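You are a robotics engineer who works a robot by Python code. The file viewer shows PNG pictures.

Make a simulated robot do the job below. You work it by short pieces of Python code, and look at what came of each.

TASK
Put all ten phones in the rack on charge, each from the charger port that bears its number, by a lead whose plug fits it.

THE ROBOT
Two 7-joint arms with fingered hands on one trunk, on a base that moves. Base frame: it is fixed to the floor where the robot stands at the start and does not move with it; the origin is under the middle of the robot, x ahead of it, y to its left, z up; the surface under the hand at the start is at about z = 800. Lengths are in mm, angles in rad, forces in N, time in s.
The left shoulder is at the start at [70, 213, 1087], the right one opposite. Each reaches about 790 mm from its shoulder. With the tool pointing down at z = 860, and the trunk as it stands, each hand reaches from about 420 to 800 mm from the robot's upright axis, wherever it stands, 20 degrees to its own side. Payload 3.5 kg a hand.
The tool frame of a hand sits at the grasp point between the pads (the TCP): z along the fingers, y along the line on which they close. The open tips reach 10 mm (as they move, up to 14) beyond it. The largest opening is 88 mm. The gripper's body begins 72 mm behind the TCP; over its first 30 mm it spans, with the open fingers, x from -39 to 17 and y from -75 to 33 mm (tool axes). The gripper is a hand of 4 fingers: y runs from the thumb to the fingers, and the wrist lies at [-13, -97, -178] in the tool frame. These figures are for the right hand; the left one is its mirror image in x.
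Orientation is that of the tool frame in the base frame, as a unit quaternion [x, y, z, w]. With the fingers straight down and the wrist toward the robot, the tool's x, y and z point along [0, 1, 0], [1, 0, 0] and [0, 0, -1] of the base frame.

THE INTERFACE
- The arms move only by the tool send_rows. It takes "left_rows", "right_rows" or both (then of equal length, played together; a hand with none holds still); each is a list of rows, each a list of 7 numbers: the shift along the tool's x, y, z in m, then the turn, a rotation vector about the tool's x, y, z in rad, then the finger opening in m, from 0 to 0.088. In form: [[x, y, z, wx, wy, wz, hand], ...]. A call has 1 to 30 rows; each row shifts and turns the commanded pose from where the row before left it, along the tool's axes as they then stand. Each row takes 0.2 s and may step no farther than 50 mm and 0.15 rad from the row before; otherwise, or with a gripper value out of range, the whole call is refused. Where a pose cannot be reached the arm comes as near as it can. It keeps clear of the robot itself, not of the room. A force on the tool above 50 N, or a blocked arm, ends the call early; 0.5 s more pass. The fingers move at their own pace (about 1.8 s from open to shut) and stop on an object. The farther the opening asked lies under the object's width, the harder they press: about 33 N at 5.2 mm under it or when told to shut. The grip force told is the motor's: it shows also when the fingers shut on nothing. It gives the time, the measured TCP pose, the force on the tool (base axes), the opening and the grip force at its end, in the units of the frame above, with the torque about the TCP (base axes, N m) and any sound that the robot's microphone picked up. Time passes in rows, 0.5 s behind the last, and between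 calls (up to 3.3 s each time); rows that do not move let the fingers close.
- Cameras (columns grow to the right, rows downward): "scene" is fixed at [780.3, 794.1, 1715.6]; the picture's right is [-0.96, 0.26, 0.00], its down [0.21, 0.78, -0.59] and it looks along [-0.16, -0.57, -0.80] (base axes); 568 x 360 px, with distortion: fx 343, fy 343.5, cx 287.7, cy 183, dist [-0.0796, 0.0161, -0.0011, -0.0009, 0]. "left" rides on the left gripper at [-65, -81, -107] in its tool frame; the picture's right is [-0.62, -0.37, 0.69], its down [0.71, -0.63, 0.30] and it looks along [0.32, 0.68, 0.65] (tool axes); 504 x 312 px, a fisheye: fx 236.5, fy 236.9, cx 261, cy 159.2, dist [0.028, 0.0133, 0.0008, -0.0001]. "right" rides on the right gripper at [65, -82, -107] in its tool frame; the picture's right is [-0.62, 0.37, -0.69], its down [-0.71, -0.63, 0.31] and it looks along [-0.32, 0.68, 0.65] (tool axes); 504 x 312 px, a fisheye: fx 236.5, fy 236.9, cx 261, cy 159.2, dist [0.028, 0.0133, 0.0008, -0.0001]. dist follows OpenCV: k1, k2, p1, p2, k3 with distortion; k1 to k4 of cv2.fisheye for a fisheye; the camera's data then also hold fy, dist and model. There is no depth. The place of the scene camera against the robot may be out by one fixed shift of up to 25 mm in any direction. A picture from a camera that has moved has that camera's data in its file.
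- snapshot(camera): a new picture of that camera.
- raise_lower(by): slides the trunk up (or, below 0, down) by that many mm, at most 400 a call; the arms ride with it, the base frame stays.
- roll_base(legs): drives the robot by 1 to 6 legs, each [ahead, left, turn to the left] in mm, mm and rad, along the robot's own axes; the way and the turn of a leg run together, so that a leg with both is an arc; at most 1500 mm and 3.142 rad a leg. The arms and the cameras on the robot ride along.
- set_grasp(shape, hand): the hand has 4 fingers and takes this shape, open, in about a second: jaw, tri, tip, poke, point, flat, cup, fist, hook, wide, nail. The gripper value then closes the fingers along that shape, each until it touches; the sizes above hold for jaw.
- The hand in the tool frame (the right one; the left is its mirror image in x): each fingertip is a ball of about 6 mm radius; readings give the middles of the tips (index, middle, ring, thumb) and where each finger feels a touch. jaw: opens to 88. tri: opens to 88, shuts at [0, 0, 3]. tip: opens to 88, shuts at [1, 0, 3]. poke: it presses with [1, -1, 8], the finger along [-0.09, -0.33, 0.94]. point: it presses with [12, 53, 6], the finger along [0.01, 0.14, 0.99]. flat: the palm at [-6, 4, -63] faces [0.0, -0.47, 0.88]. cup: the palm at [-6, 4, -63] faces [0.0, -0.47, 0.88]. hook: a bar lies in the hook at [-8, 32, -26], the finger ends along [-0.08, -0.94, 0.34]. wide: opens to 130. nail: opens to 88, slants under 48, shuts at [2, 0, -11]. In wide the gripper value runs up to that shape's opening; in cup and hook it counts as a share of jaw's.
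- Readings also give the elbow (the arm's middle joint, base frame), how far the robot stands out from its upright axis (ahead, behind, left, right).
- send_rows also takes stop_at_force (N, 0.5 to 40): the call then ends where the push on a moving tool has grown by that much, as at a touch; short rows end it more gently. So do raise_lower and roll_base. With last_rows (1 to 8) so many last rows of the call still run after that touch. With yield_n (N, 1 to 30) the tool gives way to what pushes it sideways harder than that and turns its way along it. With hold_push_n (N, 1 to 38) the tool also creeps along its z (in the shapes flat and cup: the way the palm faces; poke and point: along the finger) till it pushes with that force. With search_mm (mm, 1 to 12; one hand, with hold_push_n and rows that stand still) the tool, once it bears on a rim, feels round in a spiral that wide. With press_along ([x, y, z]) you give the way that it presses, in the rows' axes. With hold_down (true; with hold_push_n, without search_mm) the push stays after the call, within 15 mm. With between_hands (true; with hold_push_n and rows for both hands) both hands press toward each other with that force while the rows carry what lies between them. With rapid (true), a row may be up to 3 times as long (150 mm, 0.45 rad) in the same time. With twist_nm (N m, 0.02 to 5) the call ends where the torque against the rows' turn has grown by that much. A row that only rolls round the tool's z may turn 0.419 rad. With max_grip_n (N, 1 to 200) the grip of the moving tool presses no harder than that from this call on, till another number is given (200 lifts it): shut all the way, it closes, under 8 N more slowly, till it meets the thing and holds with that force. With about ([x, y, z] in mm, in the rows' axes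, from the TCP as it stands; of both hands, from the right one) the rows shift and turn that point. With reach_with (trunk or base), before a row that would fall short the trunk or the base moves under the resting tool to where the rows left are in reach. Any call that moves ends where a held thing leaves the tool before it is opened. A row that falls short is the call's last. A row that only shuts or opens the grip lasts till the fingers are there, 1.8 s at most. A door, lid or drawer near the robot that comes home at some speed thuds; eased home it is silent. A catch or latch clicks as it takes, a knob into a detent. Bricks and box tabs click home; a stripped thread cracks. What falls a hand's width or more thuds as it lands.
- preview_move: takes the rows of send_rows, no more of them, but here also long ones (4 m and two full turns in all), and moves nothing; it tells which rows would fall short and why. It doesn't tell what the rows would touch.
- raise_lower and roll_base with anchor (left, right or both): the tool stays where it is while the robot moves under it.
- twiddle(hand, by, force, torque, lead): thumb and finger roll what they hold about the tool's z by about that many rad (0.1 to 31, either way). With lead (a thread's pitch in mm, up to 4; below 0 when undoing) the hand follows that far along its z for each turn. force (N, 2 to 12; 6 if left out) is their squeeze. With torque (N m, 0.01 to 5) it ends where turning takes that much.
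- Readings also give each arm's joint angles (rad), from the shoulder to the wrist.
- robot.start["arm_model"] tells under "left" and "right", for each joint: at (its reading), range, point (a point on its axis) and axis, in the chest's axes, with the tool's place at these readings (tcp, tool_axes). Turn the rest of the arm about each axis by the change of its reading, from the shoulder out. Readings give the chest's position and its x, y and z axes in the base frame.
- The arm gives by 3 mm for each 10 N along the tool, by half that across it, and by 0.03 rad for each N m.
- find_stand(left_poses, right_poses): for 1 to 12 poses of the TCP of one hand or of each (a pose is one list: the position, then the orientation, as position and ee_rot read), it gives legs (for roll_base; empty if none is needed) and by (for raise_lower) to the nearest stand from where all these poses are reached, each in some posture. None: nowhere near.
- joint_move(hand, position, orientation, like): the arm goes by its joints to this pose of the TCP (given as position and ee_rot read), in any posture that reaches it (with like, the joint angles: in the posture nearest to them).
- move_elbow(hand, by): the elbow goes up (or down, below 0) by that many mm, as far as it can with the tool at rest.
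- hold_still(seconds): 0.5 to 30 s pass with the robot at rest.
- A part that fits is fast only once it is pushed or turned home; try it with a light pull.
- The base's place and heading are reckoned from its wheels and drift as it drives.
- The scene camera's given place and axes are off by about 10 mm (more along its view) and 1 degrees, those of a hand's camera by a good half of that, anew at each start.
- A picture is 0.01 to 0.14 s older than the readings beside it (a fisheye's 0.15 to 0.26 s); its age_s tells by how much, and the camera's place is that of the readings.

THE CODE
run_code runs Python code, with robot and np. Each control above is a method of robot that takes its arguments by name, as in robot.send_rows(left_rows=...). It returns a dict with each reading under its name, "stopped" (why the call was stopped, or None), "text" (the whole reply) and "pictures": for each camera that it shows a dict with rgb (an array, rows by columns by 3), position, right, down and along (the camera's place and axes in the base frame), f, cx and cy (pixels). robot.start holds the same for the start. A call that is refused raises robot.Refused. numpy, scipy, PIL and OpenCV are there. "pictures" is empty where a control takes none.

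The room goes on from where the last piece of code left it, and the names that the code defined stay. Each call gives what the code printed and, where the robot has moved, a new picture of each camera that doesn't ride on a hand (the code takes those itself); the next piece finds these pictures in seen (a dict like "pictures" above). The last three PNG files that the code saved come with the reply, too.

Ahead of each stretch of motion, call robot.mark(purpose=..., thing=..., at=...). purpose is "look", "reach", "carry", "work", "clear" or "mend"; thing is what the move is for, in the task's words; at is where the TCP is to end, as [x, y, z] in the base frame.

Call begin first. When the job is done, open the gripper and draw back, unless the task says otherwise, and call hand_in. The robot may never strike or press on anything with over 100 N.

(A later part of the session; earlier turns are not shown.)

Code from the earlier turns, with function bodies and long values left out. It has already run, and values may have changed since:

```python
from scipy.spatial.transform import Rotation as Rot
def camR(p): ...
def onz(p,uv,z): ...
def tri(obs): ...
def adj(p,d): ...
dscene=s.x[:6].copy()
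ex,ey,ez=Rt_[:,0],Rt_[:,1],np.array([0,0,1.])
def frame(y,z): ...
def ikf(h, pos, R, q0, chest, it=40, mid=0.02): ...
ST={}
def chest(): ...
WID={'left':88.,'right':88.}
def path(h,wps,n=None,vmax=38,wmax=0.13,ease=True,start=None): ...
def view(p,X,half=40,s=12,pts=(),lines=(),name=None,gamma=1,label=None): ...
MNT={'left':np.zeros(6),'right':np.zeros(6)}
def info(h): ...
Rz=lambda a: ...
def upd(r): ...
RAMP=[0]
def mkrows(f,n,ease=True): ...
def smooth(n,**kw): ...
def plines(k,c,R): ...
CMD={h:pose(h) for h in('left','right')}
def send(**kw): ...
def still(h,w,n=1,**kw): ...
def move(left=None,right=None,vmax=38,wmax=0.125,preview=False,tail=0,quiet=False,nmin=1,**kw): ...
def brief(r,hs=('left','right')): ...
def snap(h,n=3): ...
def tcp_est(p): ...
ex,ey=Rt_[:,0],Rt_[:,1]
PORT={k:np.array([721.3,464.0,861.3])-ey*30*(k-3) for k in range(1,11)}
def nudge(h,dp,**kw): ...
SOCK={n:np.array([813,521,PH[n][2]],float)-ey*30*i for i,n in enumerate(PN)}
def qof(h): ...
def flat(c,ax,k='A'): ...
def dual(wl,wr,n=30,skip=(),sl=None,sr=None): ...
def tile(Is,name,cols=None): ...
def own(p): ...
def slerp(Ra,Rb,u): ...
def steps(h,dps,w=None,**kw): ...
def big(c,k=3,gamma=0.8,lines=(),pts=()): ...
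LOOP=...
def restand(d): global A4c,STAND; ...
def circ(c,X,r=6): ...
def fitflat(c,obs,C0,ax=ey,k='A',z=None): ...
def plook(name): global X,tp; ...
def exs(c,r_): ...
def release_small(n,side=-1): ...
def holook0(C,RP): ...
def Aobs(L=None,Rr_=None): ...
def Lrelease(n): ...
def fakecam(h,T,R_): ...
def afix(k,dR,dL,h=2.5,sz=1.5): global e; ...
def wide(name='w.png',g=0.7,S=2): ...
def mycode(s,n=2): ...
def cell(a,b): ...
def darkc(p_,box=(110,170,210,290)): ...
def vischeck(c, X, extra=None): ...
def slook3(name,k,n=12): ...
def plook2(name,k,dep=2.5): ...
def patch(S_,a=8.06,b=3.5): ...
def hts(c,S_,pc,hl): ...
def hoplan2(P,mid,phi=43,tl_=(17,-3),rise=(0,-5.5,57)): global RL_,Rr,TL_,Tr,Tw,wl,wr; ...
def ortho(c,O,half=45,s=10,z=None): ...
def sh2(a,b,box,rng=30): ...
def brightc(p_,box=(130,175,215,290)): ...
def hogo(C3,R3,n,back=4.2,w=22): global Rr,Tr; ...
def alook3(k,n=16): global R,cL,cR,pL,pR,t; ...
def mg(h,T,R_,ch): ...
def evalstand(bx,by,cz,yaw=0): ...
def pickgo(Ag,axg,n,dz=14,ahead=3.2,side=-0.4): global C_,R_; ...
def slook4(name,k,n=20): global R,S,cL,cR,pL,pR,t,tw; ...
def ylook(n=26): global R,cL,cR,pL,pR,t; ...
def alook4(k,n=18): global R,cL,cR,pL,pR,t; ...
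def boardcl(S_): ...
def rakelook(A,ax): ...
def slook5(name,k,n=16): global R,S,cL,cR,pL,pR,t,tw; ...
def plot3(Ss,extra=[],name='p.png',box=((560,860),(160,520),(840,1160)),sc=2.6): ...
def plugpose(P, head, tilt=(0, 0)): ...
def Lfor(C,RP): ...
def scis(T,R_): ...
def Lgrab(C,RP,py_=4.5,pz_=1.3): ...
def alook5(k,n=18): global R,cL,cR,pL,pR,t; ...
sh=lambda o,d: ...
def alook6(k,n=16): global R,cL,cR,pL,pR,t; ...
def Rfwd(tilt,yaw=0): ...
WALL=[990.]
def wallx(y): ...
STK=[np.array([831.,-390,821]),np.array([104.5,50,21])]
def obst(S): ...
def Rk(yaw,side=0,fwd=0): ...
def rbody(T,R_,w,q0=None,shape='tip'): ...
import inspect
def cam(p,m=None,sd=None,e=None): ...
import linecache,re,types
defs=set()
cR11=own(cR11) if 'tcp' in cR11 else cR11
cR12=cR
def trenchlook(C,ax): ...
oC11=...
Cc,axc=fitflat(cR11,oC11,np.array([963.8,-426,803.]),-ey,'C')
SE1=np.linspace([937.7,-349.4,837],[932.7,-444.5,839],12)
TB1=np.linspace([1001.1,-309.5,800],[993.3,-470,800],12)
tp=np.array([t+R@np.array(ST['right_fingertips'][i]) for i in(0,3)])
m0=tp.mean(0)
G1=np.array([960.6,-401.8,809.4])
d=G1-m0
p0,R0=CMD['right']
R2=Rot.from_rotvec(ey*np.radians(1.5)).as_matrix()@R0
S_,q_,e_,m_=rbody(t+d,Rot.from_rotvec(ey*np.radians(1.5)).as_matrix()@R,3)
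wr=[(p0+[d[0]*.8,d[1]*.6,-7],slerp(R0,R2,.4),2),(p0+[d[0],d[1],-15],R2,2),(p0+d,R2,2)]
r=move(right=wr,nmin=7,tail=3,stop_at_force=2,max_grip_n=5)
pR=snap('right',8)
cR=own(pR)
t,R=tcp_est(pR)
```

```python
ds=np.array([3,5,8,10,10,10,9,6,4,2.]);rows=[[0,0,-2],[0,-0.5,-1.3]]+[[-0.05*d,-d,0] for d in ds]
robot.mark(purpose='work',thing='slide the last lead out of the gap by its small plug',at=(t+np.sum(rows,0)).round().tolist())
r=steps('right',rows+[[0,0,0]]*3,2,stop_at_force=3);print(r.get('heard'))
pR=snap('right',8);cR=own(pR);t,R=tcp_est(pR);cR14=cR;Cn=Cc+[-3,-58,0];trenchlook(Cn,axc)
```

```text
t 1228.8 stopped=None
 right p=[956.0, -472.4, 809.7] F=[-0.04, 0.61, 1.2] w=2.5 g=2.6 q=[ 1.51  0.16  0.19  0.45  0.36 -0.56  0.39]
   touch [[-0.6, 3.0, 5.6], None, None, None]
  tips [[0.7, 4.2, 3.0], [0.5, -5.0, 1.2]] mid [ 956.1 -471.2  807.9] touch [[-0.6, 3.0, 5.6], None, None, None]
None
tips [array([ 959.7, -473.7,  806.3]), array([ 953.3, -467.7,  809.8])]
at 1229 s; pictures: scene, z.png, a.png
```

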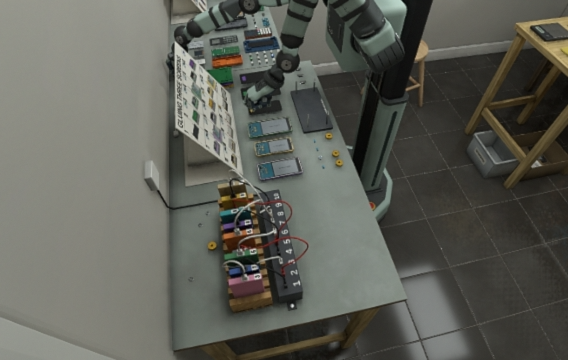

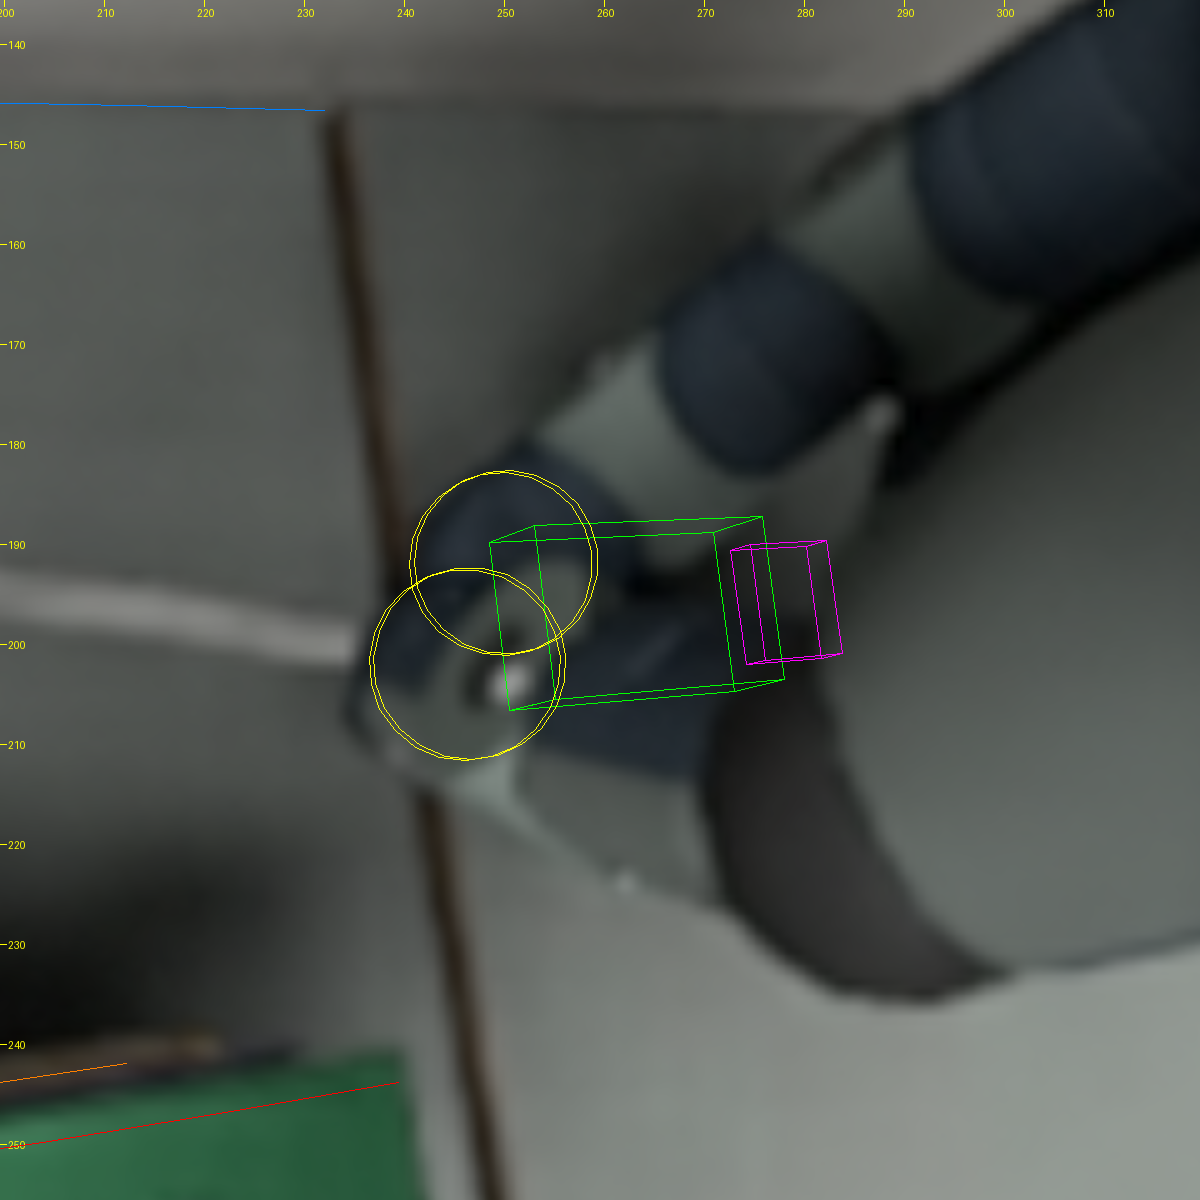

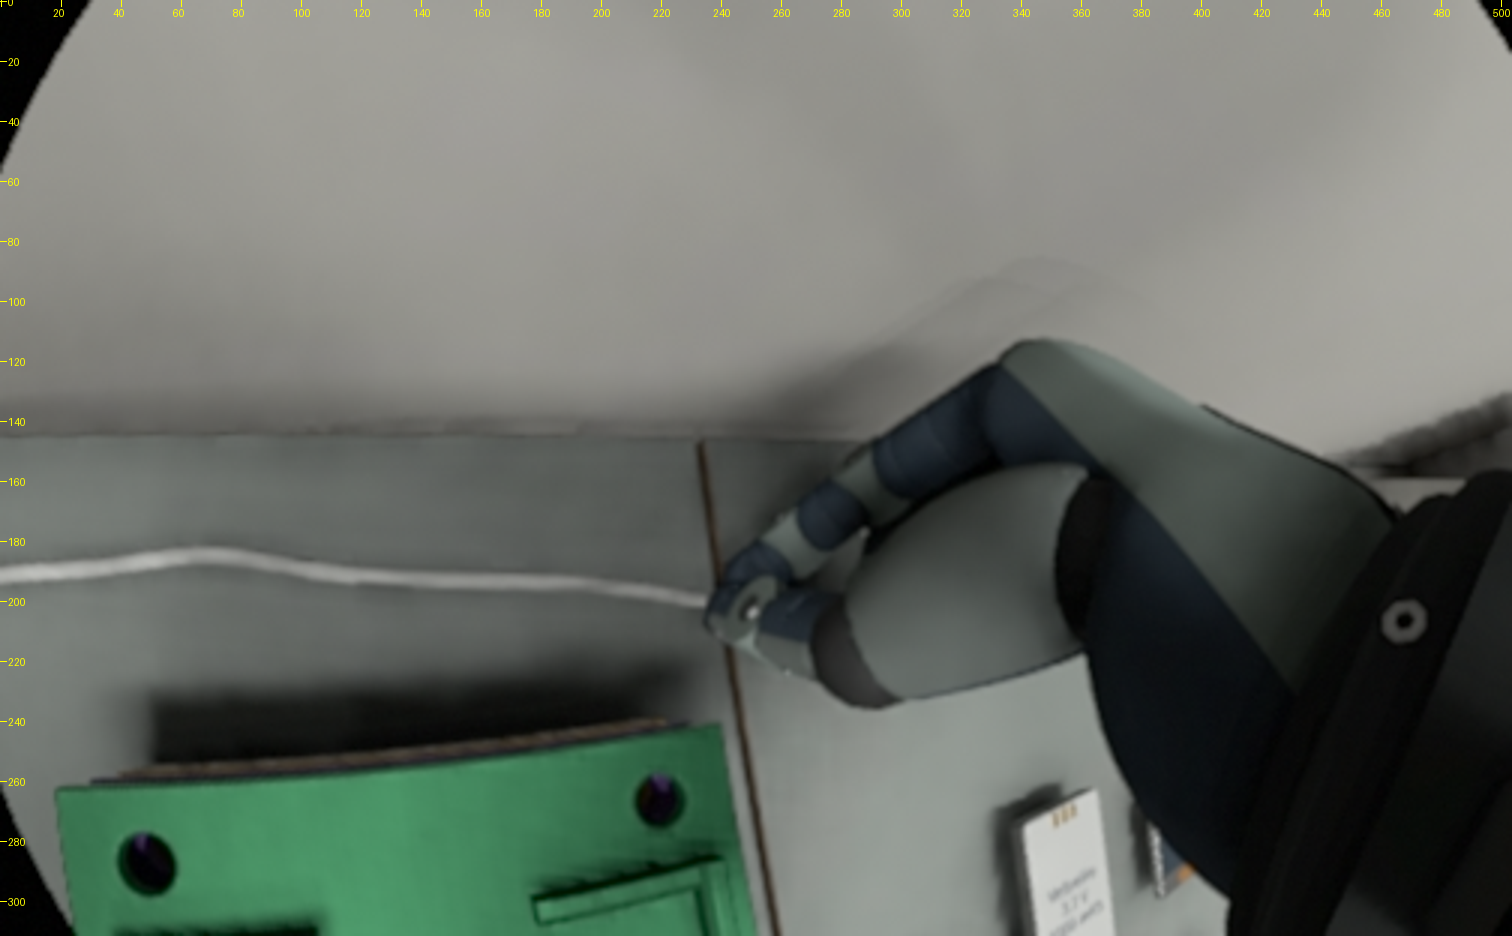

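```python
p0,R0=CMD['right'];RN=Rk(-10)
wr=[(p0+[0,1,9],R0,2),(p0+[-7,-2,36],slerp(R0,RN,.25),8),(np.array([922,-484,876.]),RN,30)]
f_,L_=path('right',wr,start=CMD['right']);q_=qof('right')
for u in np.linspace(0,1,7):
    p_,R_,w_=f_(u);S_,q_,e_,m_=rbody(p_+[2.5,-1.3,0],R_,w_,q_);print(round(u,2),p_.round(),obst(S_),e_,m_)
S_,q2,e_,m_=rbody(np.array([924.5,-485,876.]),RN,88,q_);print('open',obst(S_))
S_,q2,e_,m_=rbody(np.array([953,-492,795.]),RN,19,q_);print('pick',e_,m_,q2.round(2))
tx=move(right=wr,preview=True)
assert 'every row is in reach' in tx
robot.mark(purpose='reach',thing='small plug of the last lead (for phone 10)',at=[953,-492,797])
r=smooth(9,right=wr);print(r.get('heard'))
r=upd(robot.set_grasp(shape='nail',hand='right'));WID['right']=r['right_width'];brief(r,['right']);info('right')
pR=snap('right',8);cR=own(pR);t,R=tcp_est(pR);cR15=cR;trenchlook(Cn,axc)
```

```text
0.0 [ 954. -470.  810.] {'wall': 7.3, 'stack': 9.8, 'board': 92.4, 'table': -0.0} 0.0 0.35
0.17 [ 950. -471.  833.] {'wall': 9.5, 'stack': 14.7, 'board': 91.0, 'table': 22.7} 0.0 0.57
0.33 [ 945. -473.  848.] {'wall': 13.2, 'stack': 17.7, 'board': 78.7, 'table': 38.0} 0.0 0.65
0.5 [ 939. -476.  855.] {'wall': 17.8, 'stack': 22.2, 'board': 72.2, 'table': 45.1} 0.0 0.68
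0.67 [ 934. -479.  862.] {'wall': 22.1, 'stack': 28.7, 'board': 69.6, 'table': 52.3} 0.0 0.7
0.83 [ 928. -481.  869.] {'wall': 26.8, 'stack': 35.9, 'board': 71.3, 'table': 59.6} 0.0 0.72
1.0 [ 922. -484.  876.] {'wall': 32.0, 'stack': 43.5, 'board': 76.6, 'table': 67.0} 0.0 0.74
open {'wall': 11.4, 'stack': 39.8, 'board': 76.3, 'table': 67.0}
pick 0.0 0.68 [ 1.58  0.28  0.22  0.71  0.13 -0.22 -0.22]
7 every row is in reach
right fingertips at the last pose, as now bent (base frame): [[928.0, -485.0, 872.0], [919.0, -492.0, 920.0], [915.0, -505.0, 927.0], [919.0, -484.0, 873.0]]
t 1232.1 stopped=None
 right p=[923.7, -486.8, 874.7] F=[-0.7, 0.4, 0.2] w=29.2 g=0.1 q=[ 1.97  0.3   0.08  1.2   0.12 -0.11 -0.15]
  err right [ 1.7 -2.8 -1.3] [ 0.3  0.1 -0.1]
None
t 1233.0 stopped=None
 right p=[923.7, -486.6, 874.7] F=[-0.5, 0.9, -0.6] w=83.7 g=0.0 q=[ 1.97  0.3   0.08  1.2   0.12 -0.11 -0.15]
  tips [[0.4, 49.4, 2.4], [-0.1, -49.1, 2.0]] mid [ 923.9 -486.5  872.5] touch None
tips [array([ 972.6, -496. ,  872.5]), array([ 876.2, -475.5,  873.2])]
at 1233 s; pictures: scene, z.png, a.png
```

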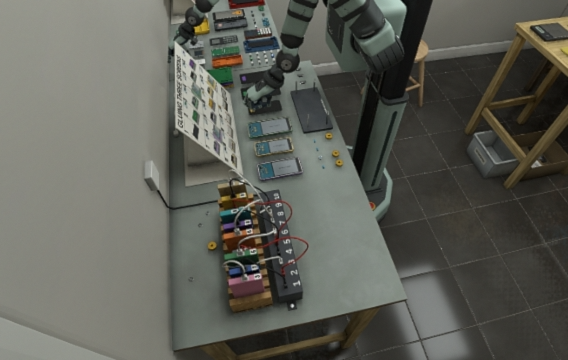

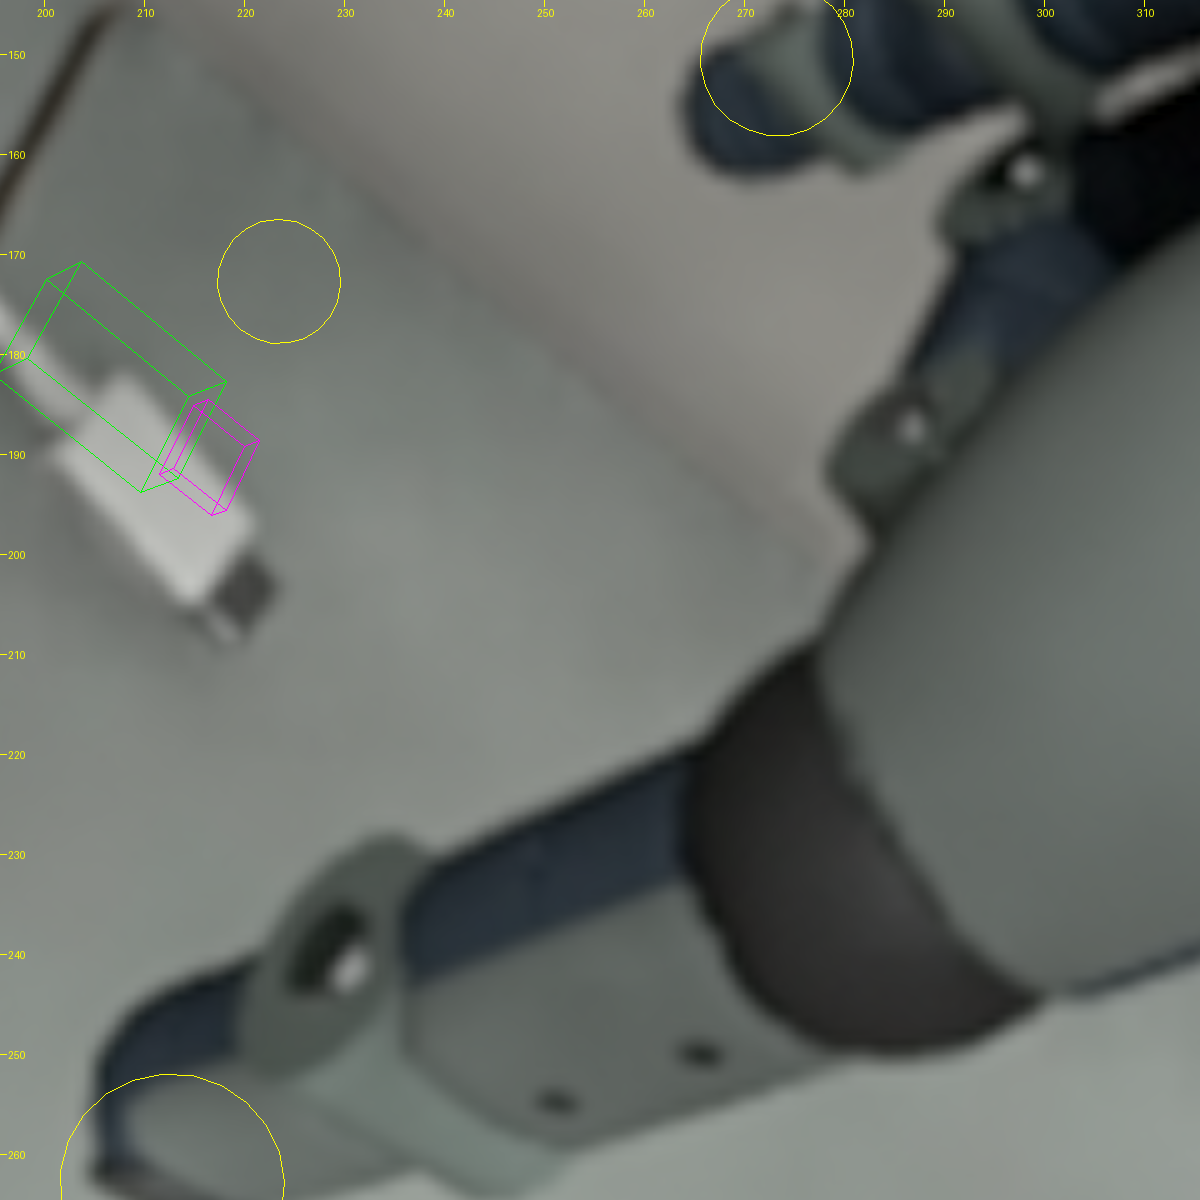

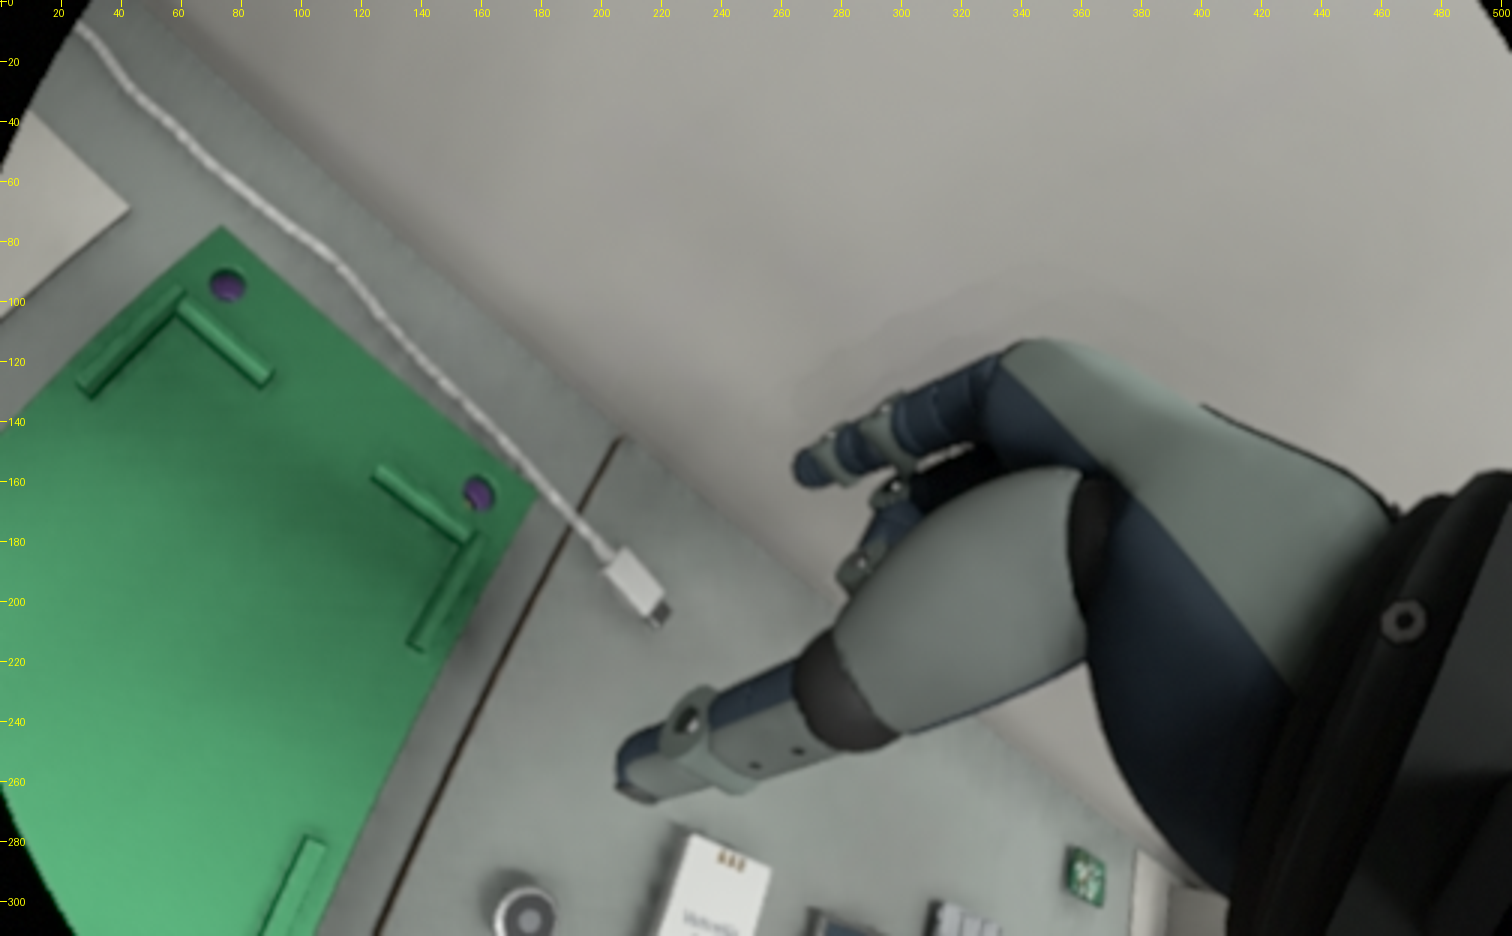

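```python
pR=snap('right',10);cR=own(pR);t,R=tcp_est(pR);cR15=cR
oC15=[((-5.8,-9.2,3.2),(208,181.3)),((5.8,-9.2,3.2),(200.3,189.8)),((-5.8,9.2,3.2),(221.3,196.5)),((5.8,9.2,3.2),(214.8,205.3)),((-4.15,15.9,1.25),(223.5,203)),((4.15,15.9,1.25),(219.5,208.3))]
Cn,axn=fitflat(cR,oC15,np.array([947,-493,803.]),Rz(-0.25)@-ey,'C');print(Cn,axn,np.degrees(np.arctan2(axn[0],-axn[1])))
ls=plines('C',*flat(Cn,axn))
tile([view(cR,Cn,22,20,gamma=0.8),view(cR,Cn,22,20,gamma=0.8,lines=ls)],'z.png',2)
print(ST['left_fingertips'],ST['right_fingertips'])
```

```text
C [ 947.  -492.4  803. ] yaw 0.9 res [ 0.1  0.4  0.8  0.3 -0.3 -0.4 -0.2 -0.6 -0.  -0.3 -0.5  0.6]
[ 946.97 -492.42  803.  ] [-0.27 -0.96  0.  ] -15.62958292230724
[[-1.8, 16.1, -10.1], [7.0, -4.4, -40.0], [20.6, -6.2, -47.4], [-0.4, -16.0, -10.8]] [[0.4, 49.4, 2.4], [-6.8, -2.8, -40.1], [-20.4, -5.9, -46.7], [-0.1, -49.1, 2.0]]
at 1233 s; pictures: z.png
```

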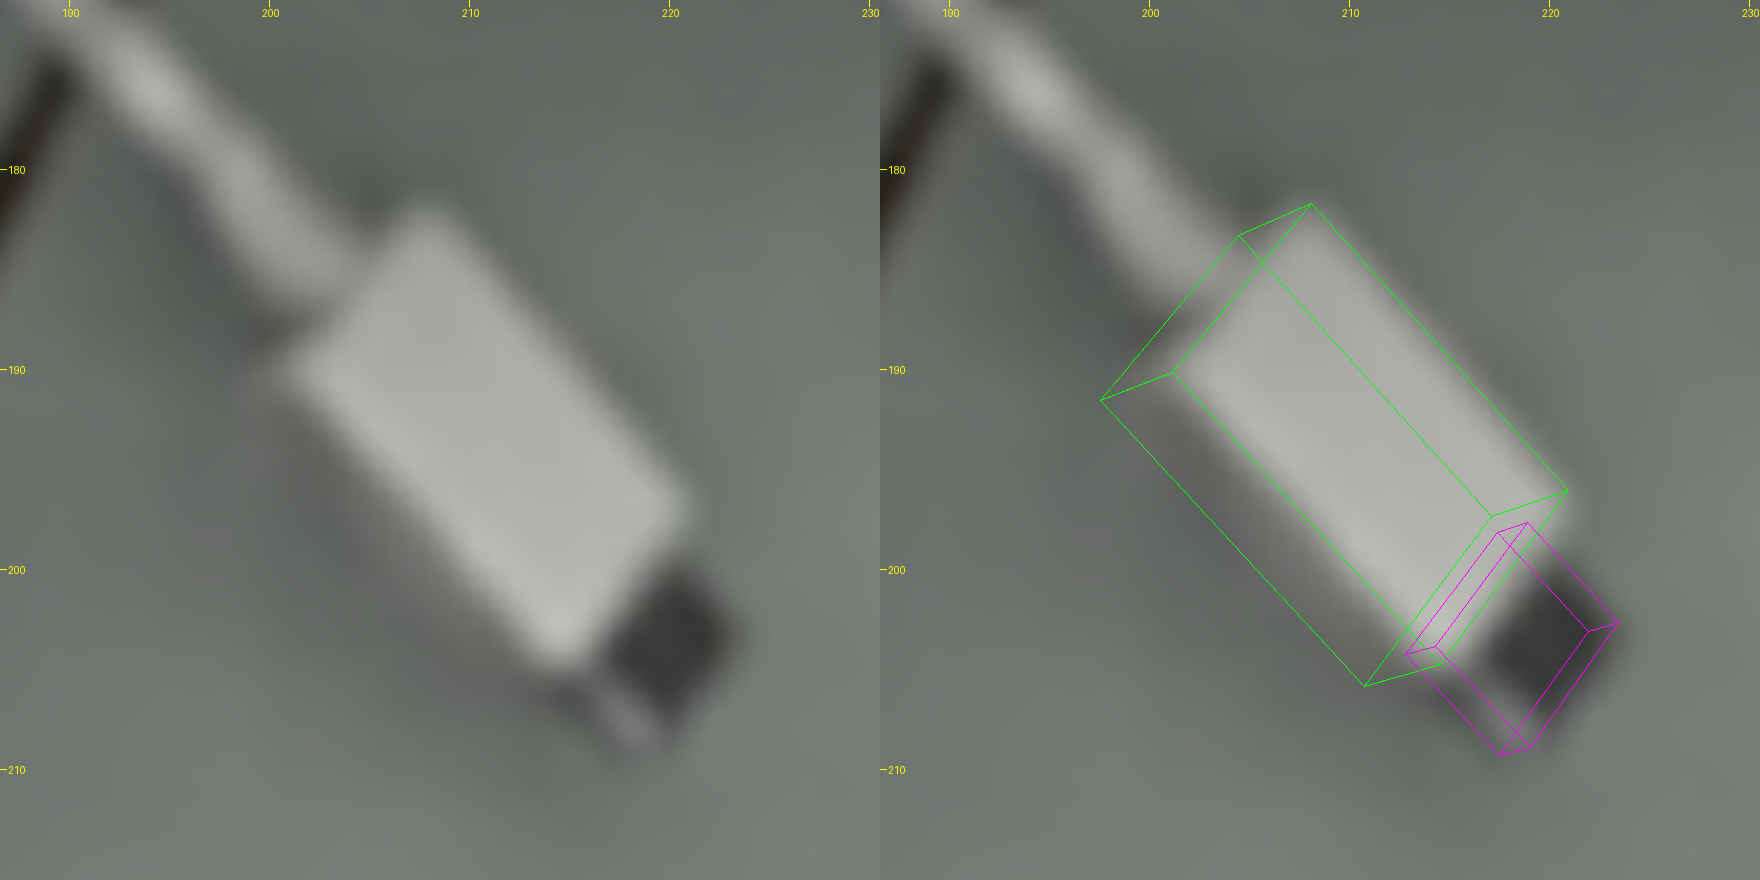

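```python
NR=np.array([1.3,0,-10.5])
RN=frame(np.cross(ez,axn),-ez);print(RN.round(2))
gC=Cn-axn*1.5;p0,R0=CMD['right'];off_=(p0-t)*0.9;print(off_)
Th=np.r_[gC[:2],825]-RN@NR+off_
wr=[(p0+[2,-1,-14],slerp(R0,RN,.3),19),(p0+[9,-3,-36],slerp(R0,RN,.7),19),(Th+[0,0,8],RN,19),(Th,RN,19)]
f_,L_=path('right',wr,start=CMD['right']);RAMP[0]=5;rows=mkrows(f_,11);RAMP[0]=0
for r_ in rows: r_[6]=0.019
rows+=[[0,0,0,0,0,0,.019]]*3
r=send(right_rows=rows);brief(r,['right']);info('right')
pR=snap('right',10);cR=own(pR);t,R=tcp_est(pR);cR16=cR
def picklookR(C,ax):
    tp=[t+R@np.array(ST['right_fingertips'][i]) for i in(0,3)];print('tips',[x.round(1) for x in tp]);ls=plines('C',*flat(C,ax))
    tile([view(cR,C+[0,0,8],36,13,gamma=0.8),view(cR,C+[0,0,8],36,13,gamma=0.8,lines=ls+[circ(cR,x) for x in tp]),big(cR,1.9 if False else 2)],'z.png',2)
picklookR(Cn,axn)
```

```text
[[ 0.27  0.96 -0.  ]
 [ 0.96 -0.27 -0.  ]
 [-0.    0.   -1.  ]]
[-1.99  1.7   0.83]
t 1235.9 stopped=None
 right p=[947.3, -489.7, 814.6] F=[0.01, -0.05, 0.02] w=19.2 g=0.1 q=[ 1.71  0.26  0.11  0.89  0.13 -0.16 -0.09]
  tips [[1.9, 15.5, -11.3], [2.4, -15.8, -12.4]] mid [ 947.7 -487.6  826.5] touch None
tips [array([ 963. , -492.5,  826.3]), array([ 933. , -483.7,  827.4])]
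at 1236 s; pictures: scene, z.png
```

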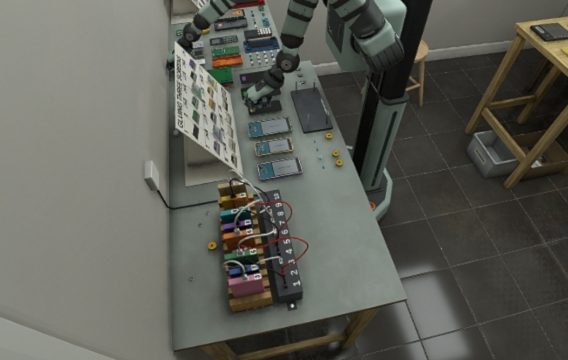

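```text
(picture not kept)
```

```python
Cn,axn=fitflat(cR,[((-5.8,-9.2,3.2),(238,185.2)),((5.8,-9.2,3.2),(230.2,197.5))],Cn,axn,'C') if False else (Cn+[-0.1,0.6,0],axn)
tp=np.array([t+R@np.array(ST['right_fingertips'][i]) for i in(0,3)]);m0=tp.mean(0)
gC=Cn-axn*1.2;d=np.r_[(gC-m0)[:2],0];print(d)
p0,R0=CMD['right']
robot.mark(purpose='reach',thing='small plug of the last lead (for phone 10)',at=[round(gC[0]),round(gC[1]),796])
r=move(right=[(p0+d+[0,0,-6],R0,19),(p0+d+[0,0,-15],R0,19)],nmin=3,quiet=True)
r=nudge('right',[0,0,-9],stop_at_force=2.5);info('right');print(r['right_position'],r['stopped'])
pR=snap('right',10);cR=own(pR);t,R=tcp_est(pR);cR17=cR;picklookR(Cn,axn)
```

```text
[-0.78 -2.6   0.  ]
t 1238.1 stopped=stopped in row 1 (right hand): the force on the tool changed by as much as was asked; the commanded pose now lies on the row's line, as far along as the tool got
 right p=[948.1, -495.4, 795.4] F=[0.3, -0.2, 0.0] w=19.3 g=0.0 q=[ 1.63  0.26  0.12  0.81  0.11 -0.17 -0.09]
  err right [ 3.9 -2.3  4.1] [ 0.1 -0.1  0.2]
  tips [[1.9, 15.5, -11.3], [2.4, -15.8, -12.4]] mid [ 948.5 -493.3  807.3] touch None
[948.1, -495.4, 795.4] stopped in row 1 (right hand): the force on the tool changed by as much as was asked; the commanded pose now lies on the row's line, as far along as the tool got
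tips [array([ 963.7, -497. ,  806.9]), array([ 933.7, -488.2,  808. ])]
at 1238 s; pictures: scene, z.png
```

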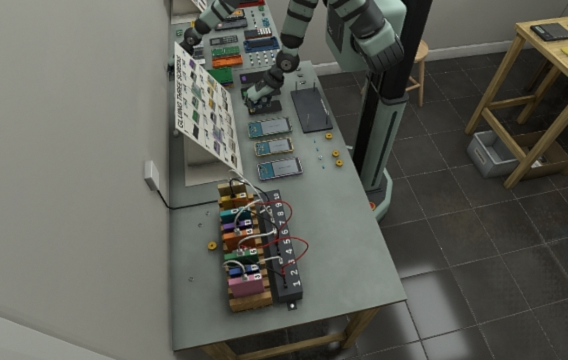

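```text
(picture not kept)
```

```python
r=still('right',0,5,hold_push_n=3,max_grip_n=6);brief(r,['right']);info('right');print(r.get('heard'))
if r['right_width']>6:
    robot.mark(purpose='carry',thing='last lead (for phone 10), by its small plug',at=[948,-493,816])
    r=steps('right',[[0,0,4],[0,0,8],[0,0,8],[0,0,0],[0,0,0],[0,0,0]],0,max_grip_n=7);print(r.get('heard'))
pR=snap('right',10);cR=own(pR);t,R=tcp_est(pR);cR18=cR
tp=[t+R@np.array(ST['right_fingertips'][i]) for i in(0,3)]
tile([view(cR,(260,193),36,13,gamma=0.7,lines=[circ(cR,x) for x in tp]),big(cR,2)],'z.png',2)
```

```text
t 1240.4 stopped=None
 right p=[948.2, -495.2, 795.4] F=[0.5, -0.44, 3.68] w=7.7 g=6.5 q=[ 1.63  0.26  0.12  0.8   0.11 -0.17 -0.09]
   touch [[3.7, 5.0, -8.2], None, None, [0.5, -8.8, -11.8]]
  tips [[3.3, 8.3, -9.8], [2.1, -11.6, -11.7]] mid [ 947.3 -492.2  806.1] touch [[3.7, 5.0, -8.2], None, None, [0.5, -8.8, -11.8]]
None
t 1241.7 stopped=None
 right p=[947.4, -495.0, 813.5] F=[0.2, 0.1, 0.05] w=7.4 g=6.8 q=[ 1.7   0.26  0.11  0.87  0.12 -0.16 -0.1 ]
   touch [[1.5, 3.6, -9.5], None, None, [1.3, -7.1, -10.4]]
  tips [[3.3, 8.3, -9.8], [2.1, -11.6, -11.7]] mid [ 946.5 -492.   824.2] touch [[1.5, 3.6, -9.5], None, None, [1.3, -7.1, -10.4]]
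None
at 1242 s; pictures: scene, z.png
```

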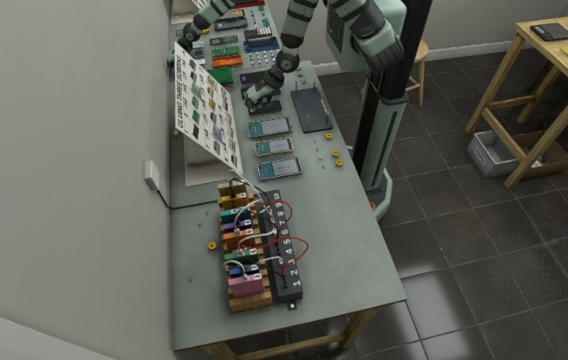

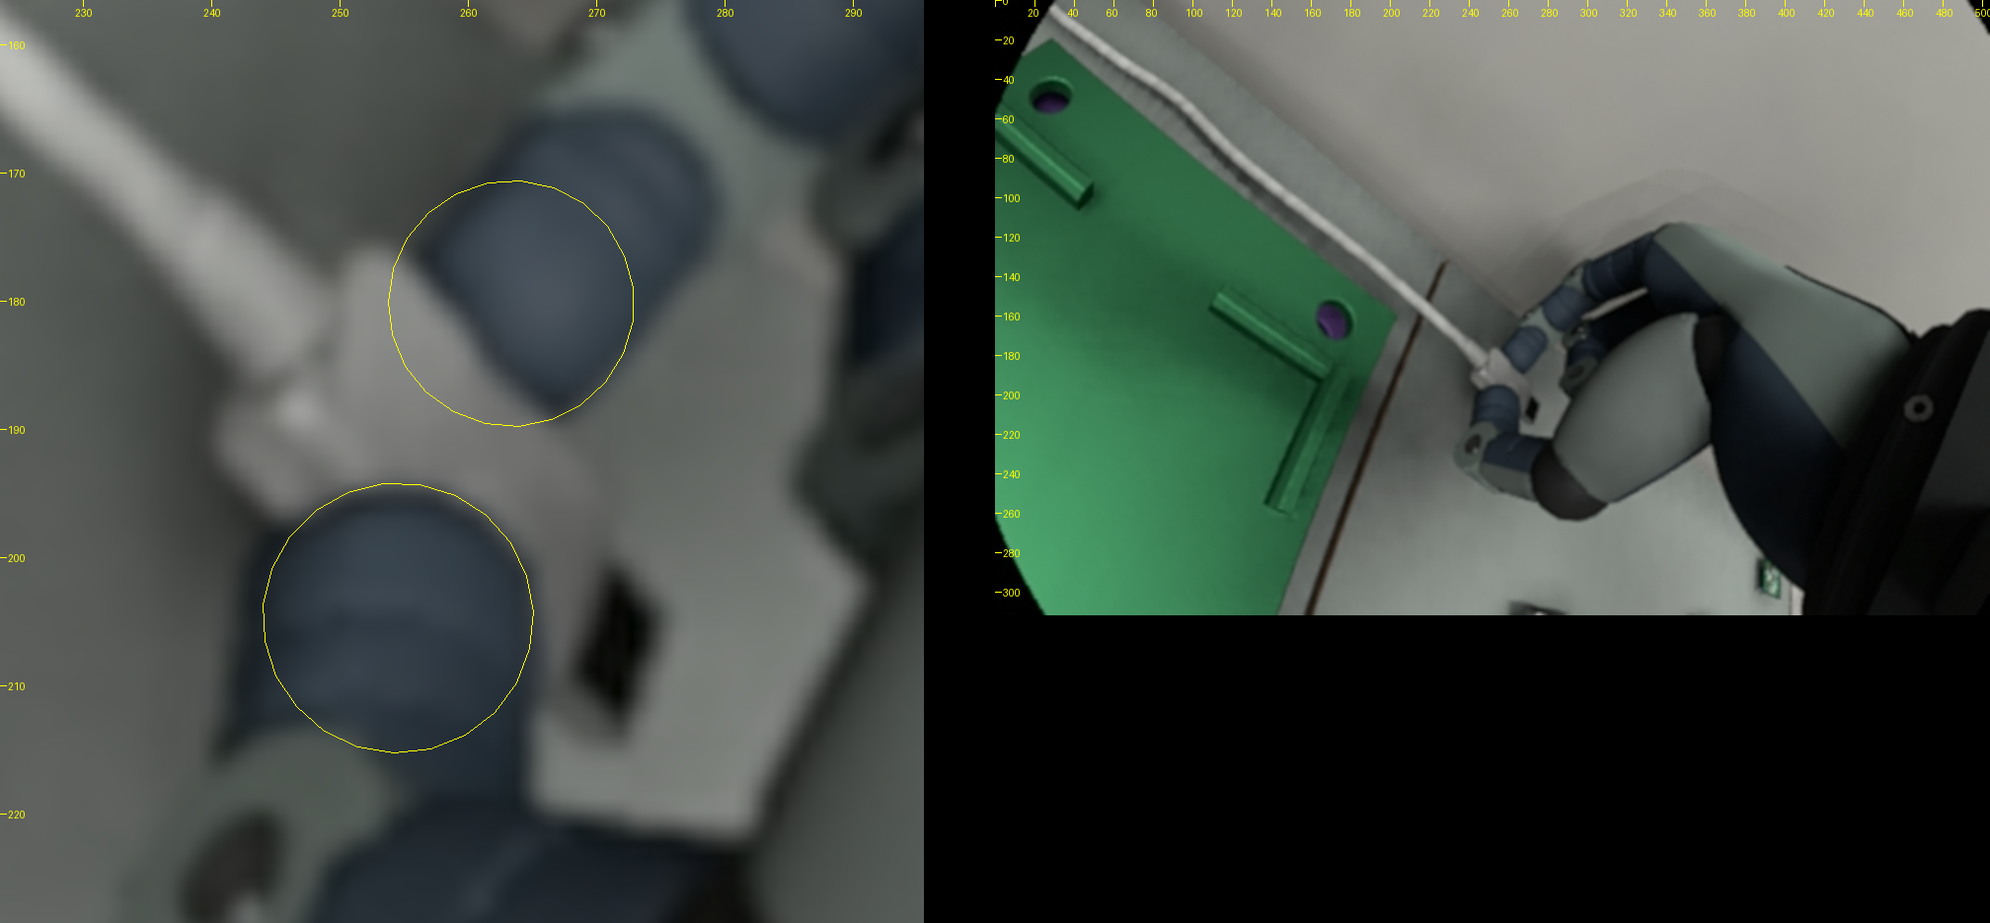

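```python
p0,R0=CMD['right'];print(p0,chest()[0])
def Rf(fwd,yaw=-13): return Rk(yaw,0,fwd)
for P_ in [(950,-485,950),(950,-475,1050),(952,-465,1150),(952,-460,1230),(850,-440,1235),(740,-400,1230),(720,-300,1225),(700,-200,1200)]:
    o=[]
    for fw in(0,15,30,45,60):
        Rr_=Rf(fw);T=np.array(P_,float)-Rr_@NR;q_,e_,m_=ikf('right',T,Rr_,qof('right'),chest());o.append((fw,round(e_),round(float(m_),2)))
    print(P_,o)
print(Rf(30)[:,2])
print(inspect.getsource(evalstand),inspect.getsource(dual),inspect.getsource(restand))
```

```text
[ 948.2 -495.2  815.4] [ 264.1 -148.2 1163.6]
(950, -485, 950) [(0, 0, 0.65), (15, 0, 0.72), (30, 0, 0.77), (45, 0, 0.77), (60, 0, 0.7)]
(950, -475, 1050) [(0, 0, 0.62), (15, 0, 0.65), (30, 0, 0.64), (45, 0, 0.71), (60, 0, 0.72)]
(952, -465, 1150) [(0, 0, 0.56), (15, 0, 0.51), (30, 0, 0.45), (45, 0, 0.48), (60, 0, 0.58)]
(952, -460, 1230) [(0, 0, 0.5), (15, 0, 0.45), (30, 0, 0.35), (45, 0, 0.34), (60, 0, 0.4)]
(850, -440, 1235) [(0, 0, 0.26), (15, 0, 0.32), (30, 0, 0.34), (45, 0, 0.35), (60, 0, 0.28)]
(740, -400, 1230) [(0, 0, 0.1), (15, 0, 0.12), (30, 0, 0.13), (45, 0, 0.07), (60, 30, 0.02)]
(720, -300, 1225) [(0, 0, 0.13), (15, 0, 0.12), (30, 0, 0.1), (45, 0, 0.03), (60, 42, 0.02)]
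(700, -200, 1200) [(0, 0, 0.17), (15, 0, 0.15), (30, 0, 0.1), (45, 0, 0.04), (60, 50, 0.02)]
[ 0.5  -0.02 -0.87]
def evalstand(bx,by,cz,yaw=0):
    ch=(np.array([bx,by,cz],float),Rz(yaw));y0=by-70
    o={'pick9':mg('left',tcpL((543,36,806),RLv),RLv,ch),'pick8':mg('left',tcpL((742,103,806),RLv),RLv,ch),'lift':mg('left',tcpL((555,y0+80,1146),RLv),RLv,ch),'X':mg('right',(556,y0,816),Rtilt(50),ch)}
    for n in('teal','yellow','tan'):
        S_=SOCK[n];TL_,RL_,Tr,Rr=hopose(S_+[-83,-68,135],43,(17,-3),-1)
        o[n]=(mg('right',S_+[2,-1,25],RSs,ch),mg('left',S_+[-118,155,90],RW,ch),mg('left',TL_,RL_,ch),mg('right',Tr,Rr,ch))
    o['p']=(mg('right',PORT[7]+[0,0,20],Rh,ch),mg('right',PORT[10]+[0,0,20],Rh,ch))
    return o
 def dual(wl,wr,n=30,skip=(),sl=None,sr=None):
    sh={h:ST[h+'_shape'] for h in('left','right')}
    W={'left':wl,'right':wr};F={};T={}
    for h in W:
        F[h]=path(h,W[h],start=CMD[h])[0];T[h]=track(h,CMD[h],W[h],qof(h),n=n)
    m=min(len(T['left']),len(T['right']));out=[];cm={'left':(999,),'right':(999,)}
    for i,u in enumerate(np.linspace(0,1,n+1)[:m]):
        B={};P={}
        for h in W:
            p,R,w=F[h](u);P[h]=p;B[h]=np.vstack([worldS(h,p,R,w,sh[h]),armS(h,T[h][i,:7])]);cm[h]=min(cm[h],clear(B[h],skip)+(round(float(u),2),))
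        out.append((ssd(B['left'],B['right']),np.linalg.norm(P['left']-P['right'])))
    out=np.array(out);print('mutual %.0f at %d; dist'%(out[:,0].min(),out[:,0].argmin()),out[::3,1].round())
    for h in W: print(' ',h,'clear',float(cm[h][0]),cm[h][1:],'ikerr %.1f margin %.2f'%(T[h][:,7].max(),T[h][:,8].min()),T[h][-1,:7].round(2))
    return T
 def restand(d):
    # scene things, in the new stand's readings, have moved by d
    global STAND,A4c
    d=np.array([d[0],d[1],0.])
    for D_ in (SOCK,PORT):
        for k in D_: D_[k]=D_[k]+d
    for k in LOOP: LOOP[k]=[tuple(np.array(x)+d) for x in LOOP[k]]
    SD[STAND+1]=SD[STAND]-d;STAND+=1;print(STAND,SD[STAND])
at 1242 s; pictures: none, as the robot has not moved
```

```python
RU=Rk(-5)
tR=lambda g,R_: np.array(g,float)-R_@NR
wr=[(tR((949,-488,880),R0),R0,0),(tR((952,-472,1020),R0),slerp(R0,RU,.4),0),(tR((954,-450,1140),RU),RU,0),(tR((953,-446,1228),RU),RU,0)]
f_,L_=path('right',wr,start=CMD['right']);q_=qof('right')
for u in np.linspace(0,1,7):
    p_,R_,w_=f_(u);S_,q_,e_,m_=rbody(p_,R_,12,q_);print(round(u,2),p_.round(),obst(S_),e_,m_)
tx=move(right=wr,preview=True,nmin=26)
assert 'every row is in reach' in tx
robot.mark(purpose='carry',thing='last lead (for phone 10), by its small plug',at=wr[-1][0].round().tolist())
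r=smooth(26,right=wr,tail=2);print(r.get('heard'));info('right')
pR=snap('right',2);cR=own(pR);t,R=tcp_est(pR);cR19=cR;big(cR,3).save('a.png')
```

```text
0.0 [ 948. -495.  815.] {'wall': 11.6, 'stack': 31.2, 'board': 90.7, 'table': 6.3} 0.0 0.66
0.17 [ 949. -488.  883.] {'wall': 11.1, 'stack': 50.2, 'board': 74.9, 'table': 73.5} 0.0 0.66
0.33 [ 950. -480.  950.] {'wall': 9.9, 'stack': 106.2, 'board': 70.3, 'table': 140.6} 0.0 0.65
0.5 [ 952. -472. 1017.] {'wall': 8.8, 'stack': 170.4, 'board': 89.1, 'table': 207.7} 0.0 0.63
0.67 [ 953. -460. 1083.] {'wall': 8.2, 'stack': 235.6, 'board': 135.8, 'table': 274.2} 0.0 0.6
0.83 [ 954. -450. 1150.] {'wall': 8.1, 'stack': 302.1, 'board': 163.3, 'table': 313.3} 0.0 0.57
1.0 [ 953. -447. 1218.] {'wall': 9.0, 'stack': 369.6, 'board': 203.6, 'table': 313.3} 0.0 0.53
26 every row is in reach
right fingertips at the last pose, as now bent (base frame): [[962.0, -445.0, 1226.0], [951.0, -454.0, 1265.0], [947.0, -468.0, 1271.0], [942.0, -444.0, 1228.0]]
t 1248.1 stopped=None
 right p=[952.2, -446.4, 1216.8] F=[0.08, 0.08, -0.28] w=7.3 g=6.5 q=[ 2.29  0.13  0.01  0.6   0.18 -1.03 -0.18]
   touch [[2.7, 3.6, -9.1], None, None, [1.3, -7.8, -10.2]]
  err right [-0.6  0.9 -0.7] [ 0.2  0.3 -0.5]
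None
  tips [[3.3, 8.3, -9.8], [2.1, -11.6, -11.7]] mid [ 951.  -443.5 1227.6] touch [[2.7, 3.6, -9.1], None, None, [1.3, -7.8, -10.2]]
at 1250 s; pictures: scene, a.png
```

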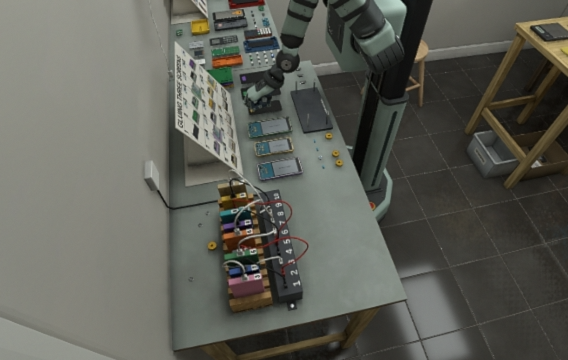

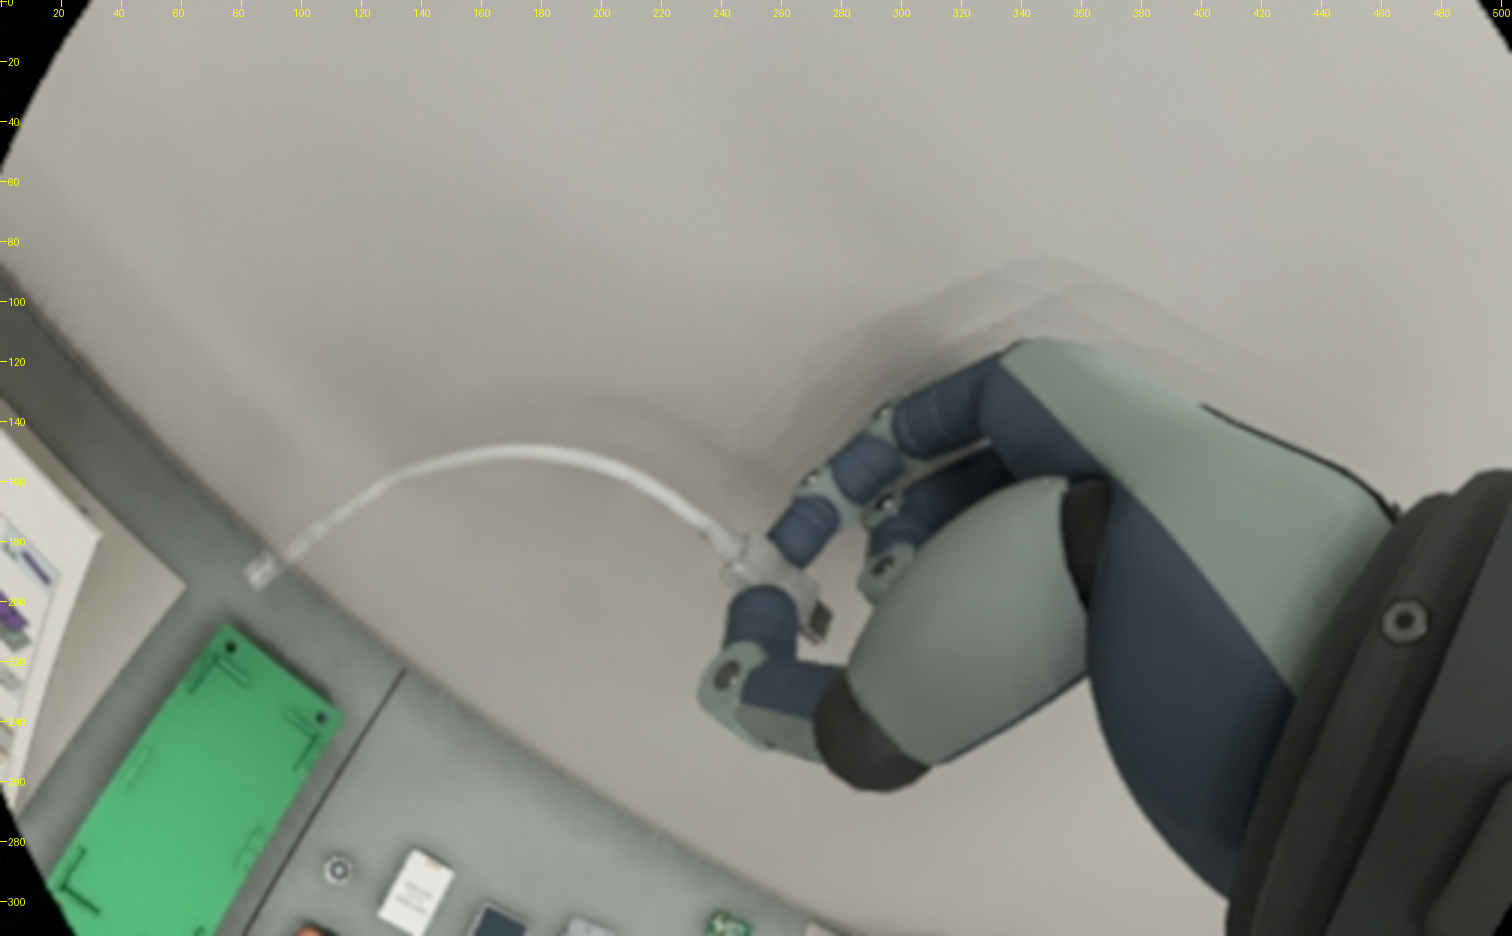

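```python
for z_ in(870,890,910,930): print(z_,onz(cR,(86,191),z_).round())
out=[]
for i in range(6):
    p_=snap('right',1);out.append(brightc(p_,(70,100,175,210)))
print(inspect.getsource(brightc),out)
print(PORT[10],SOCK['teal'],{k:np.array(v).min(0).round().tolist() for k,v in LOOP.items()})
for by in(340,370,400,430,460):
    o=evalstand(121,by,1164)
    print(by,{k:(tuple(map(float,v)) if isinstance(v,tuple) else float(v)) for k,v in o.items() if k in('teal','p','lift','X')})
print(ST['robot x, y, heading'])
```

```text
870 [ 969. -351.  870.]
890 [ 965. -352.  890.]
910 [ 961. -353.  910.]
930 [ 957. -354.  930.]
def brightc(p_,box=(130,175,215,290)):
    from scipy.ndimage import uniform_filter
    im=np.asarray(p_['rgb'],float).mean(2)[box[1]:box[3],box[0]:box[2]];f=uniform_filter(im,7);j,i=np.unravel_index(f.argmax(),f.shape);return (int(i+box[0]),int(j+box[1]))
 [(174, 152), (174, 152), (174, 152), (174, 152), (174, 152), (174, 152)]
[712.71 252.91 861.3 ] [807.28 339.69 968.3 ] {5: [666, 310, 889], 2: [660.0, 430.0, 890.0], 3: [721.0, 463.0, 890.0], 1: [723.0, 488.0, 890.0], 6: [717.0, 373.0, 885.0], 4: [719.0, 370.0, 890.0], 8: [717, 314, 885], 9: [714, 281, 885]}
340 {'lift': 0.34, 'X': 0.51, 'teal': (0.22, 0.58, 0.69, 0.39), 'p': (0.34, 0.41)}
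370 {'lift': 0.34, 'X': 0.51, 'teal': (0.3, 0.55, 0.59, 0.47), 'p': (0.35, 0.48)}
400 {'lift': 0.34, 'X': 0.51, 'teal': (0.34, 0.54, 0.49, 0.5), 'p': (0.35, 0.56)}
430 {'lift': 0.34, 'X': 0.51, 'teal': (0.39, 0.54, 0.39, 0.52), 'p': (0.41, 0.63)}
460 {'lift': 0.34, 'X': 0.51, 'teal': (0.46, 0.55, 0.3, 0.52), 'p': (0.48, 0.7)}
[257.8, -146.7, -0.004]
at 1251 s; pictures: none, as the robot has not moved
```

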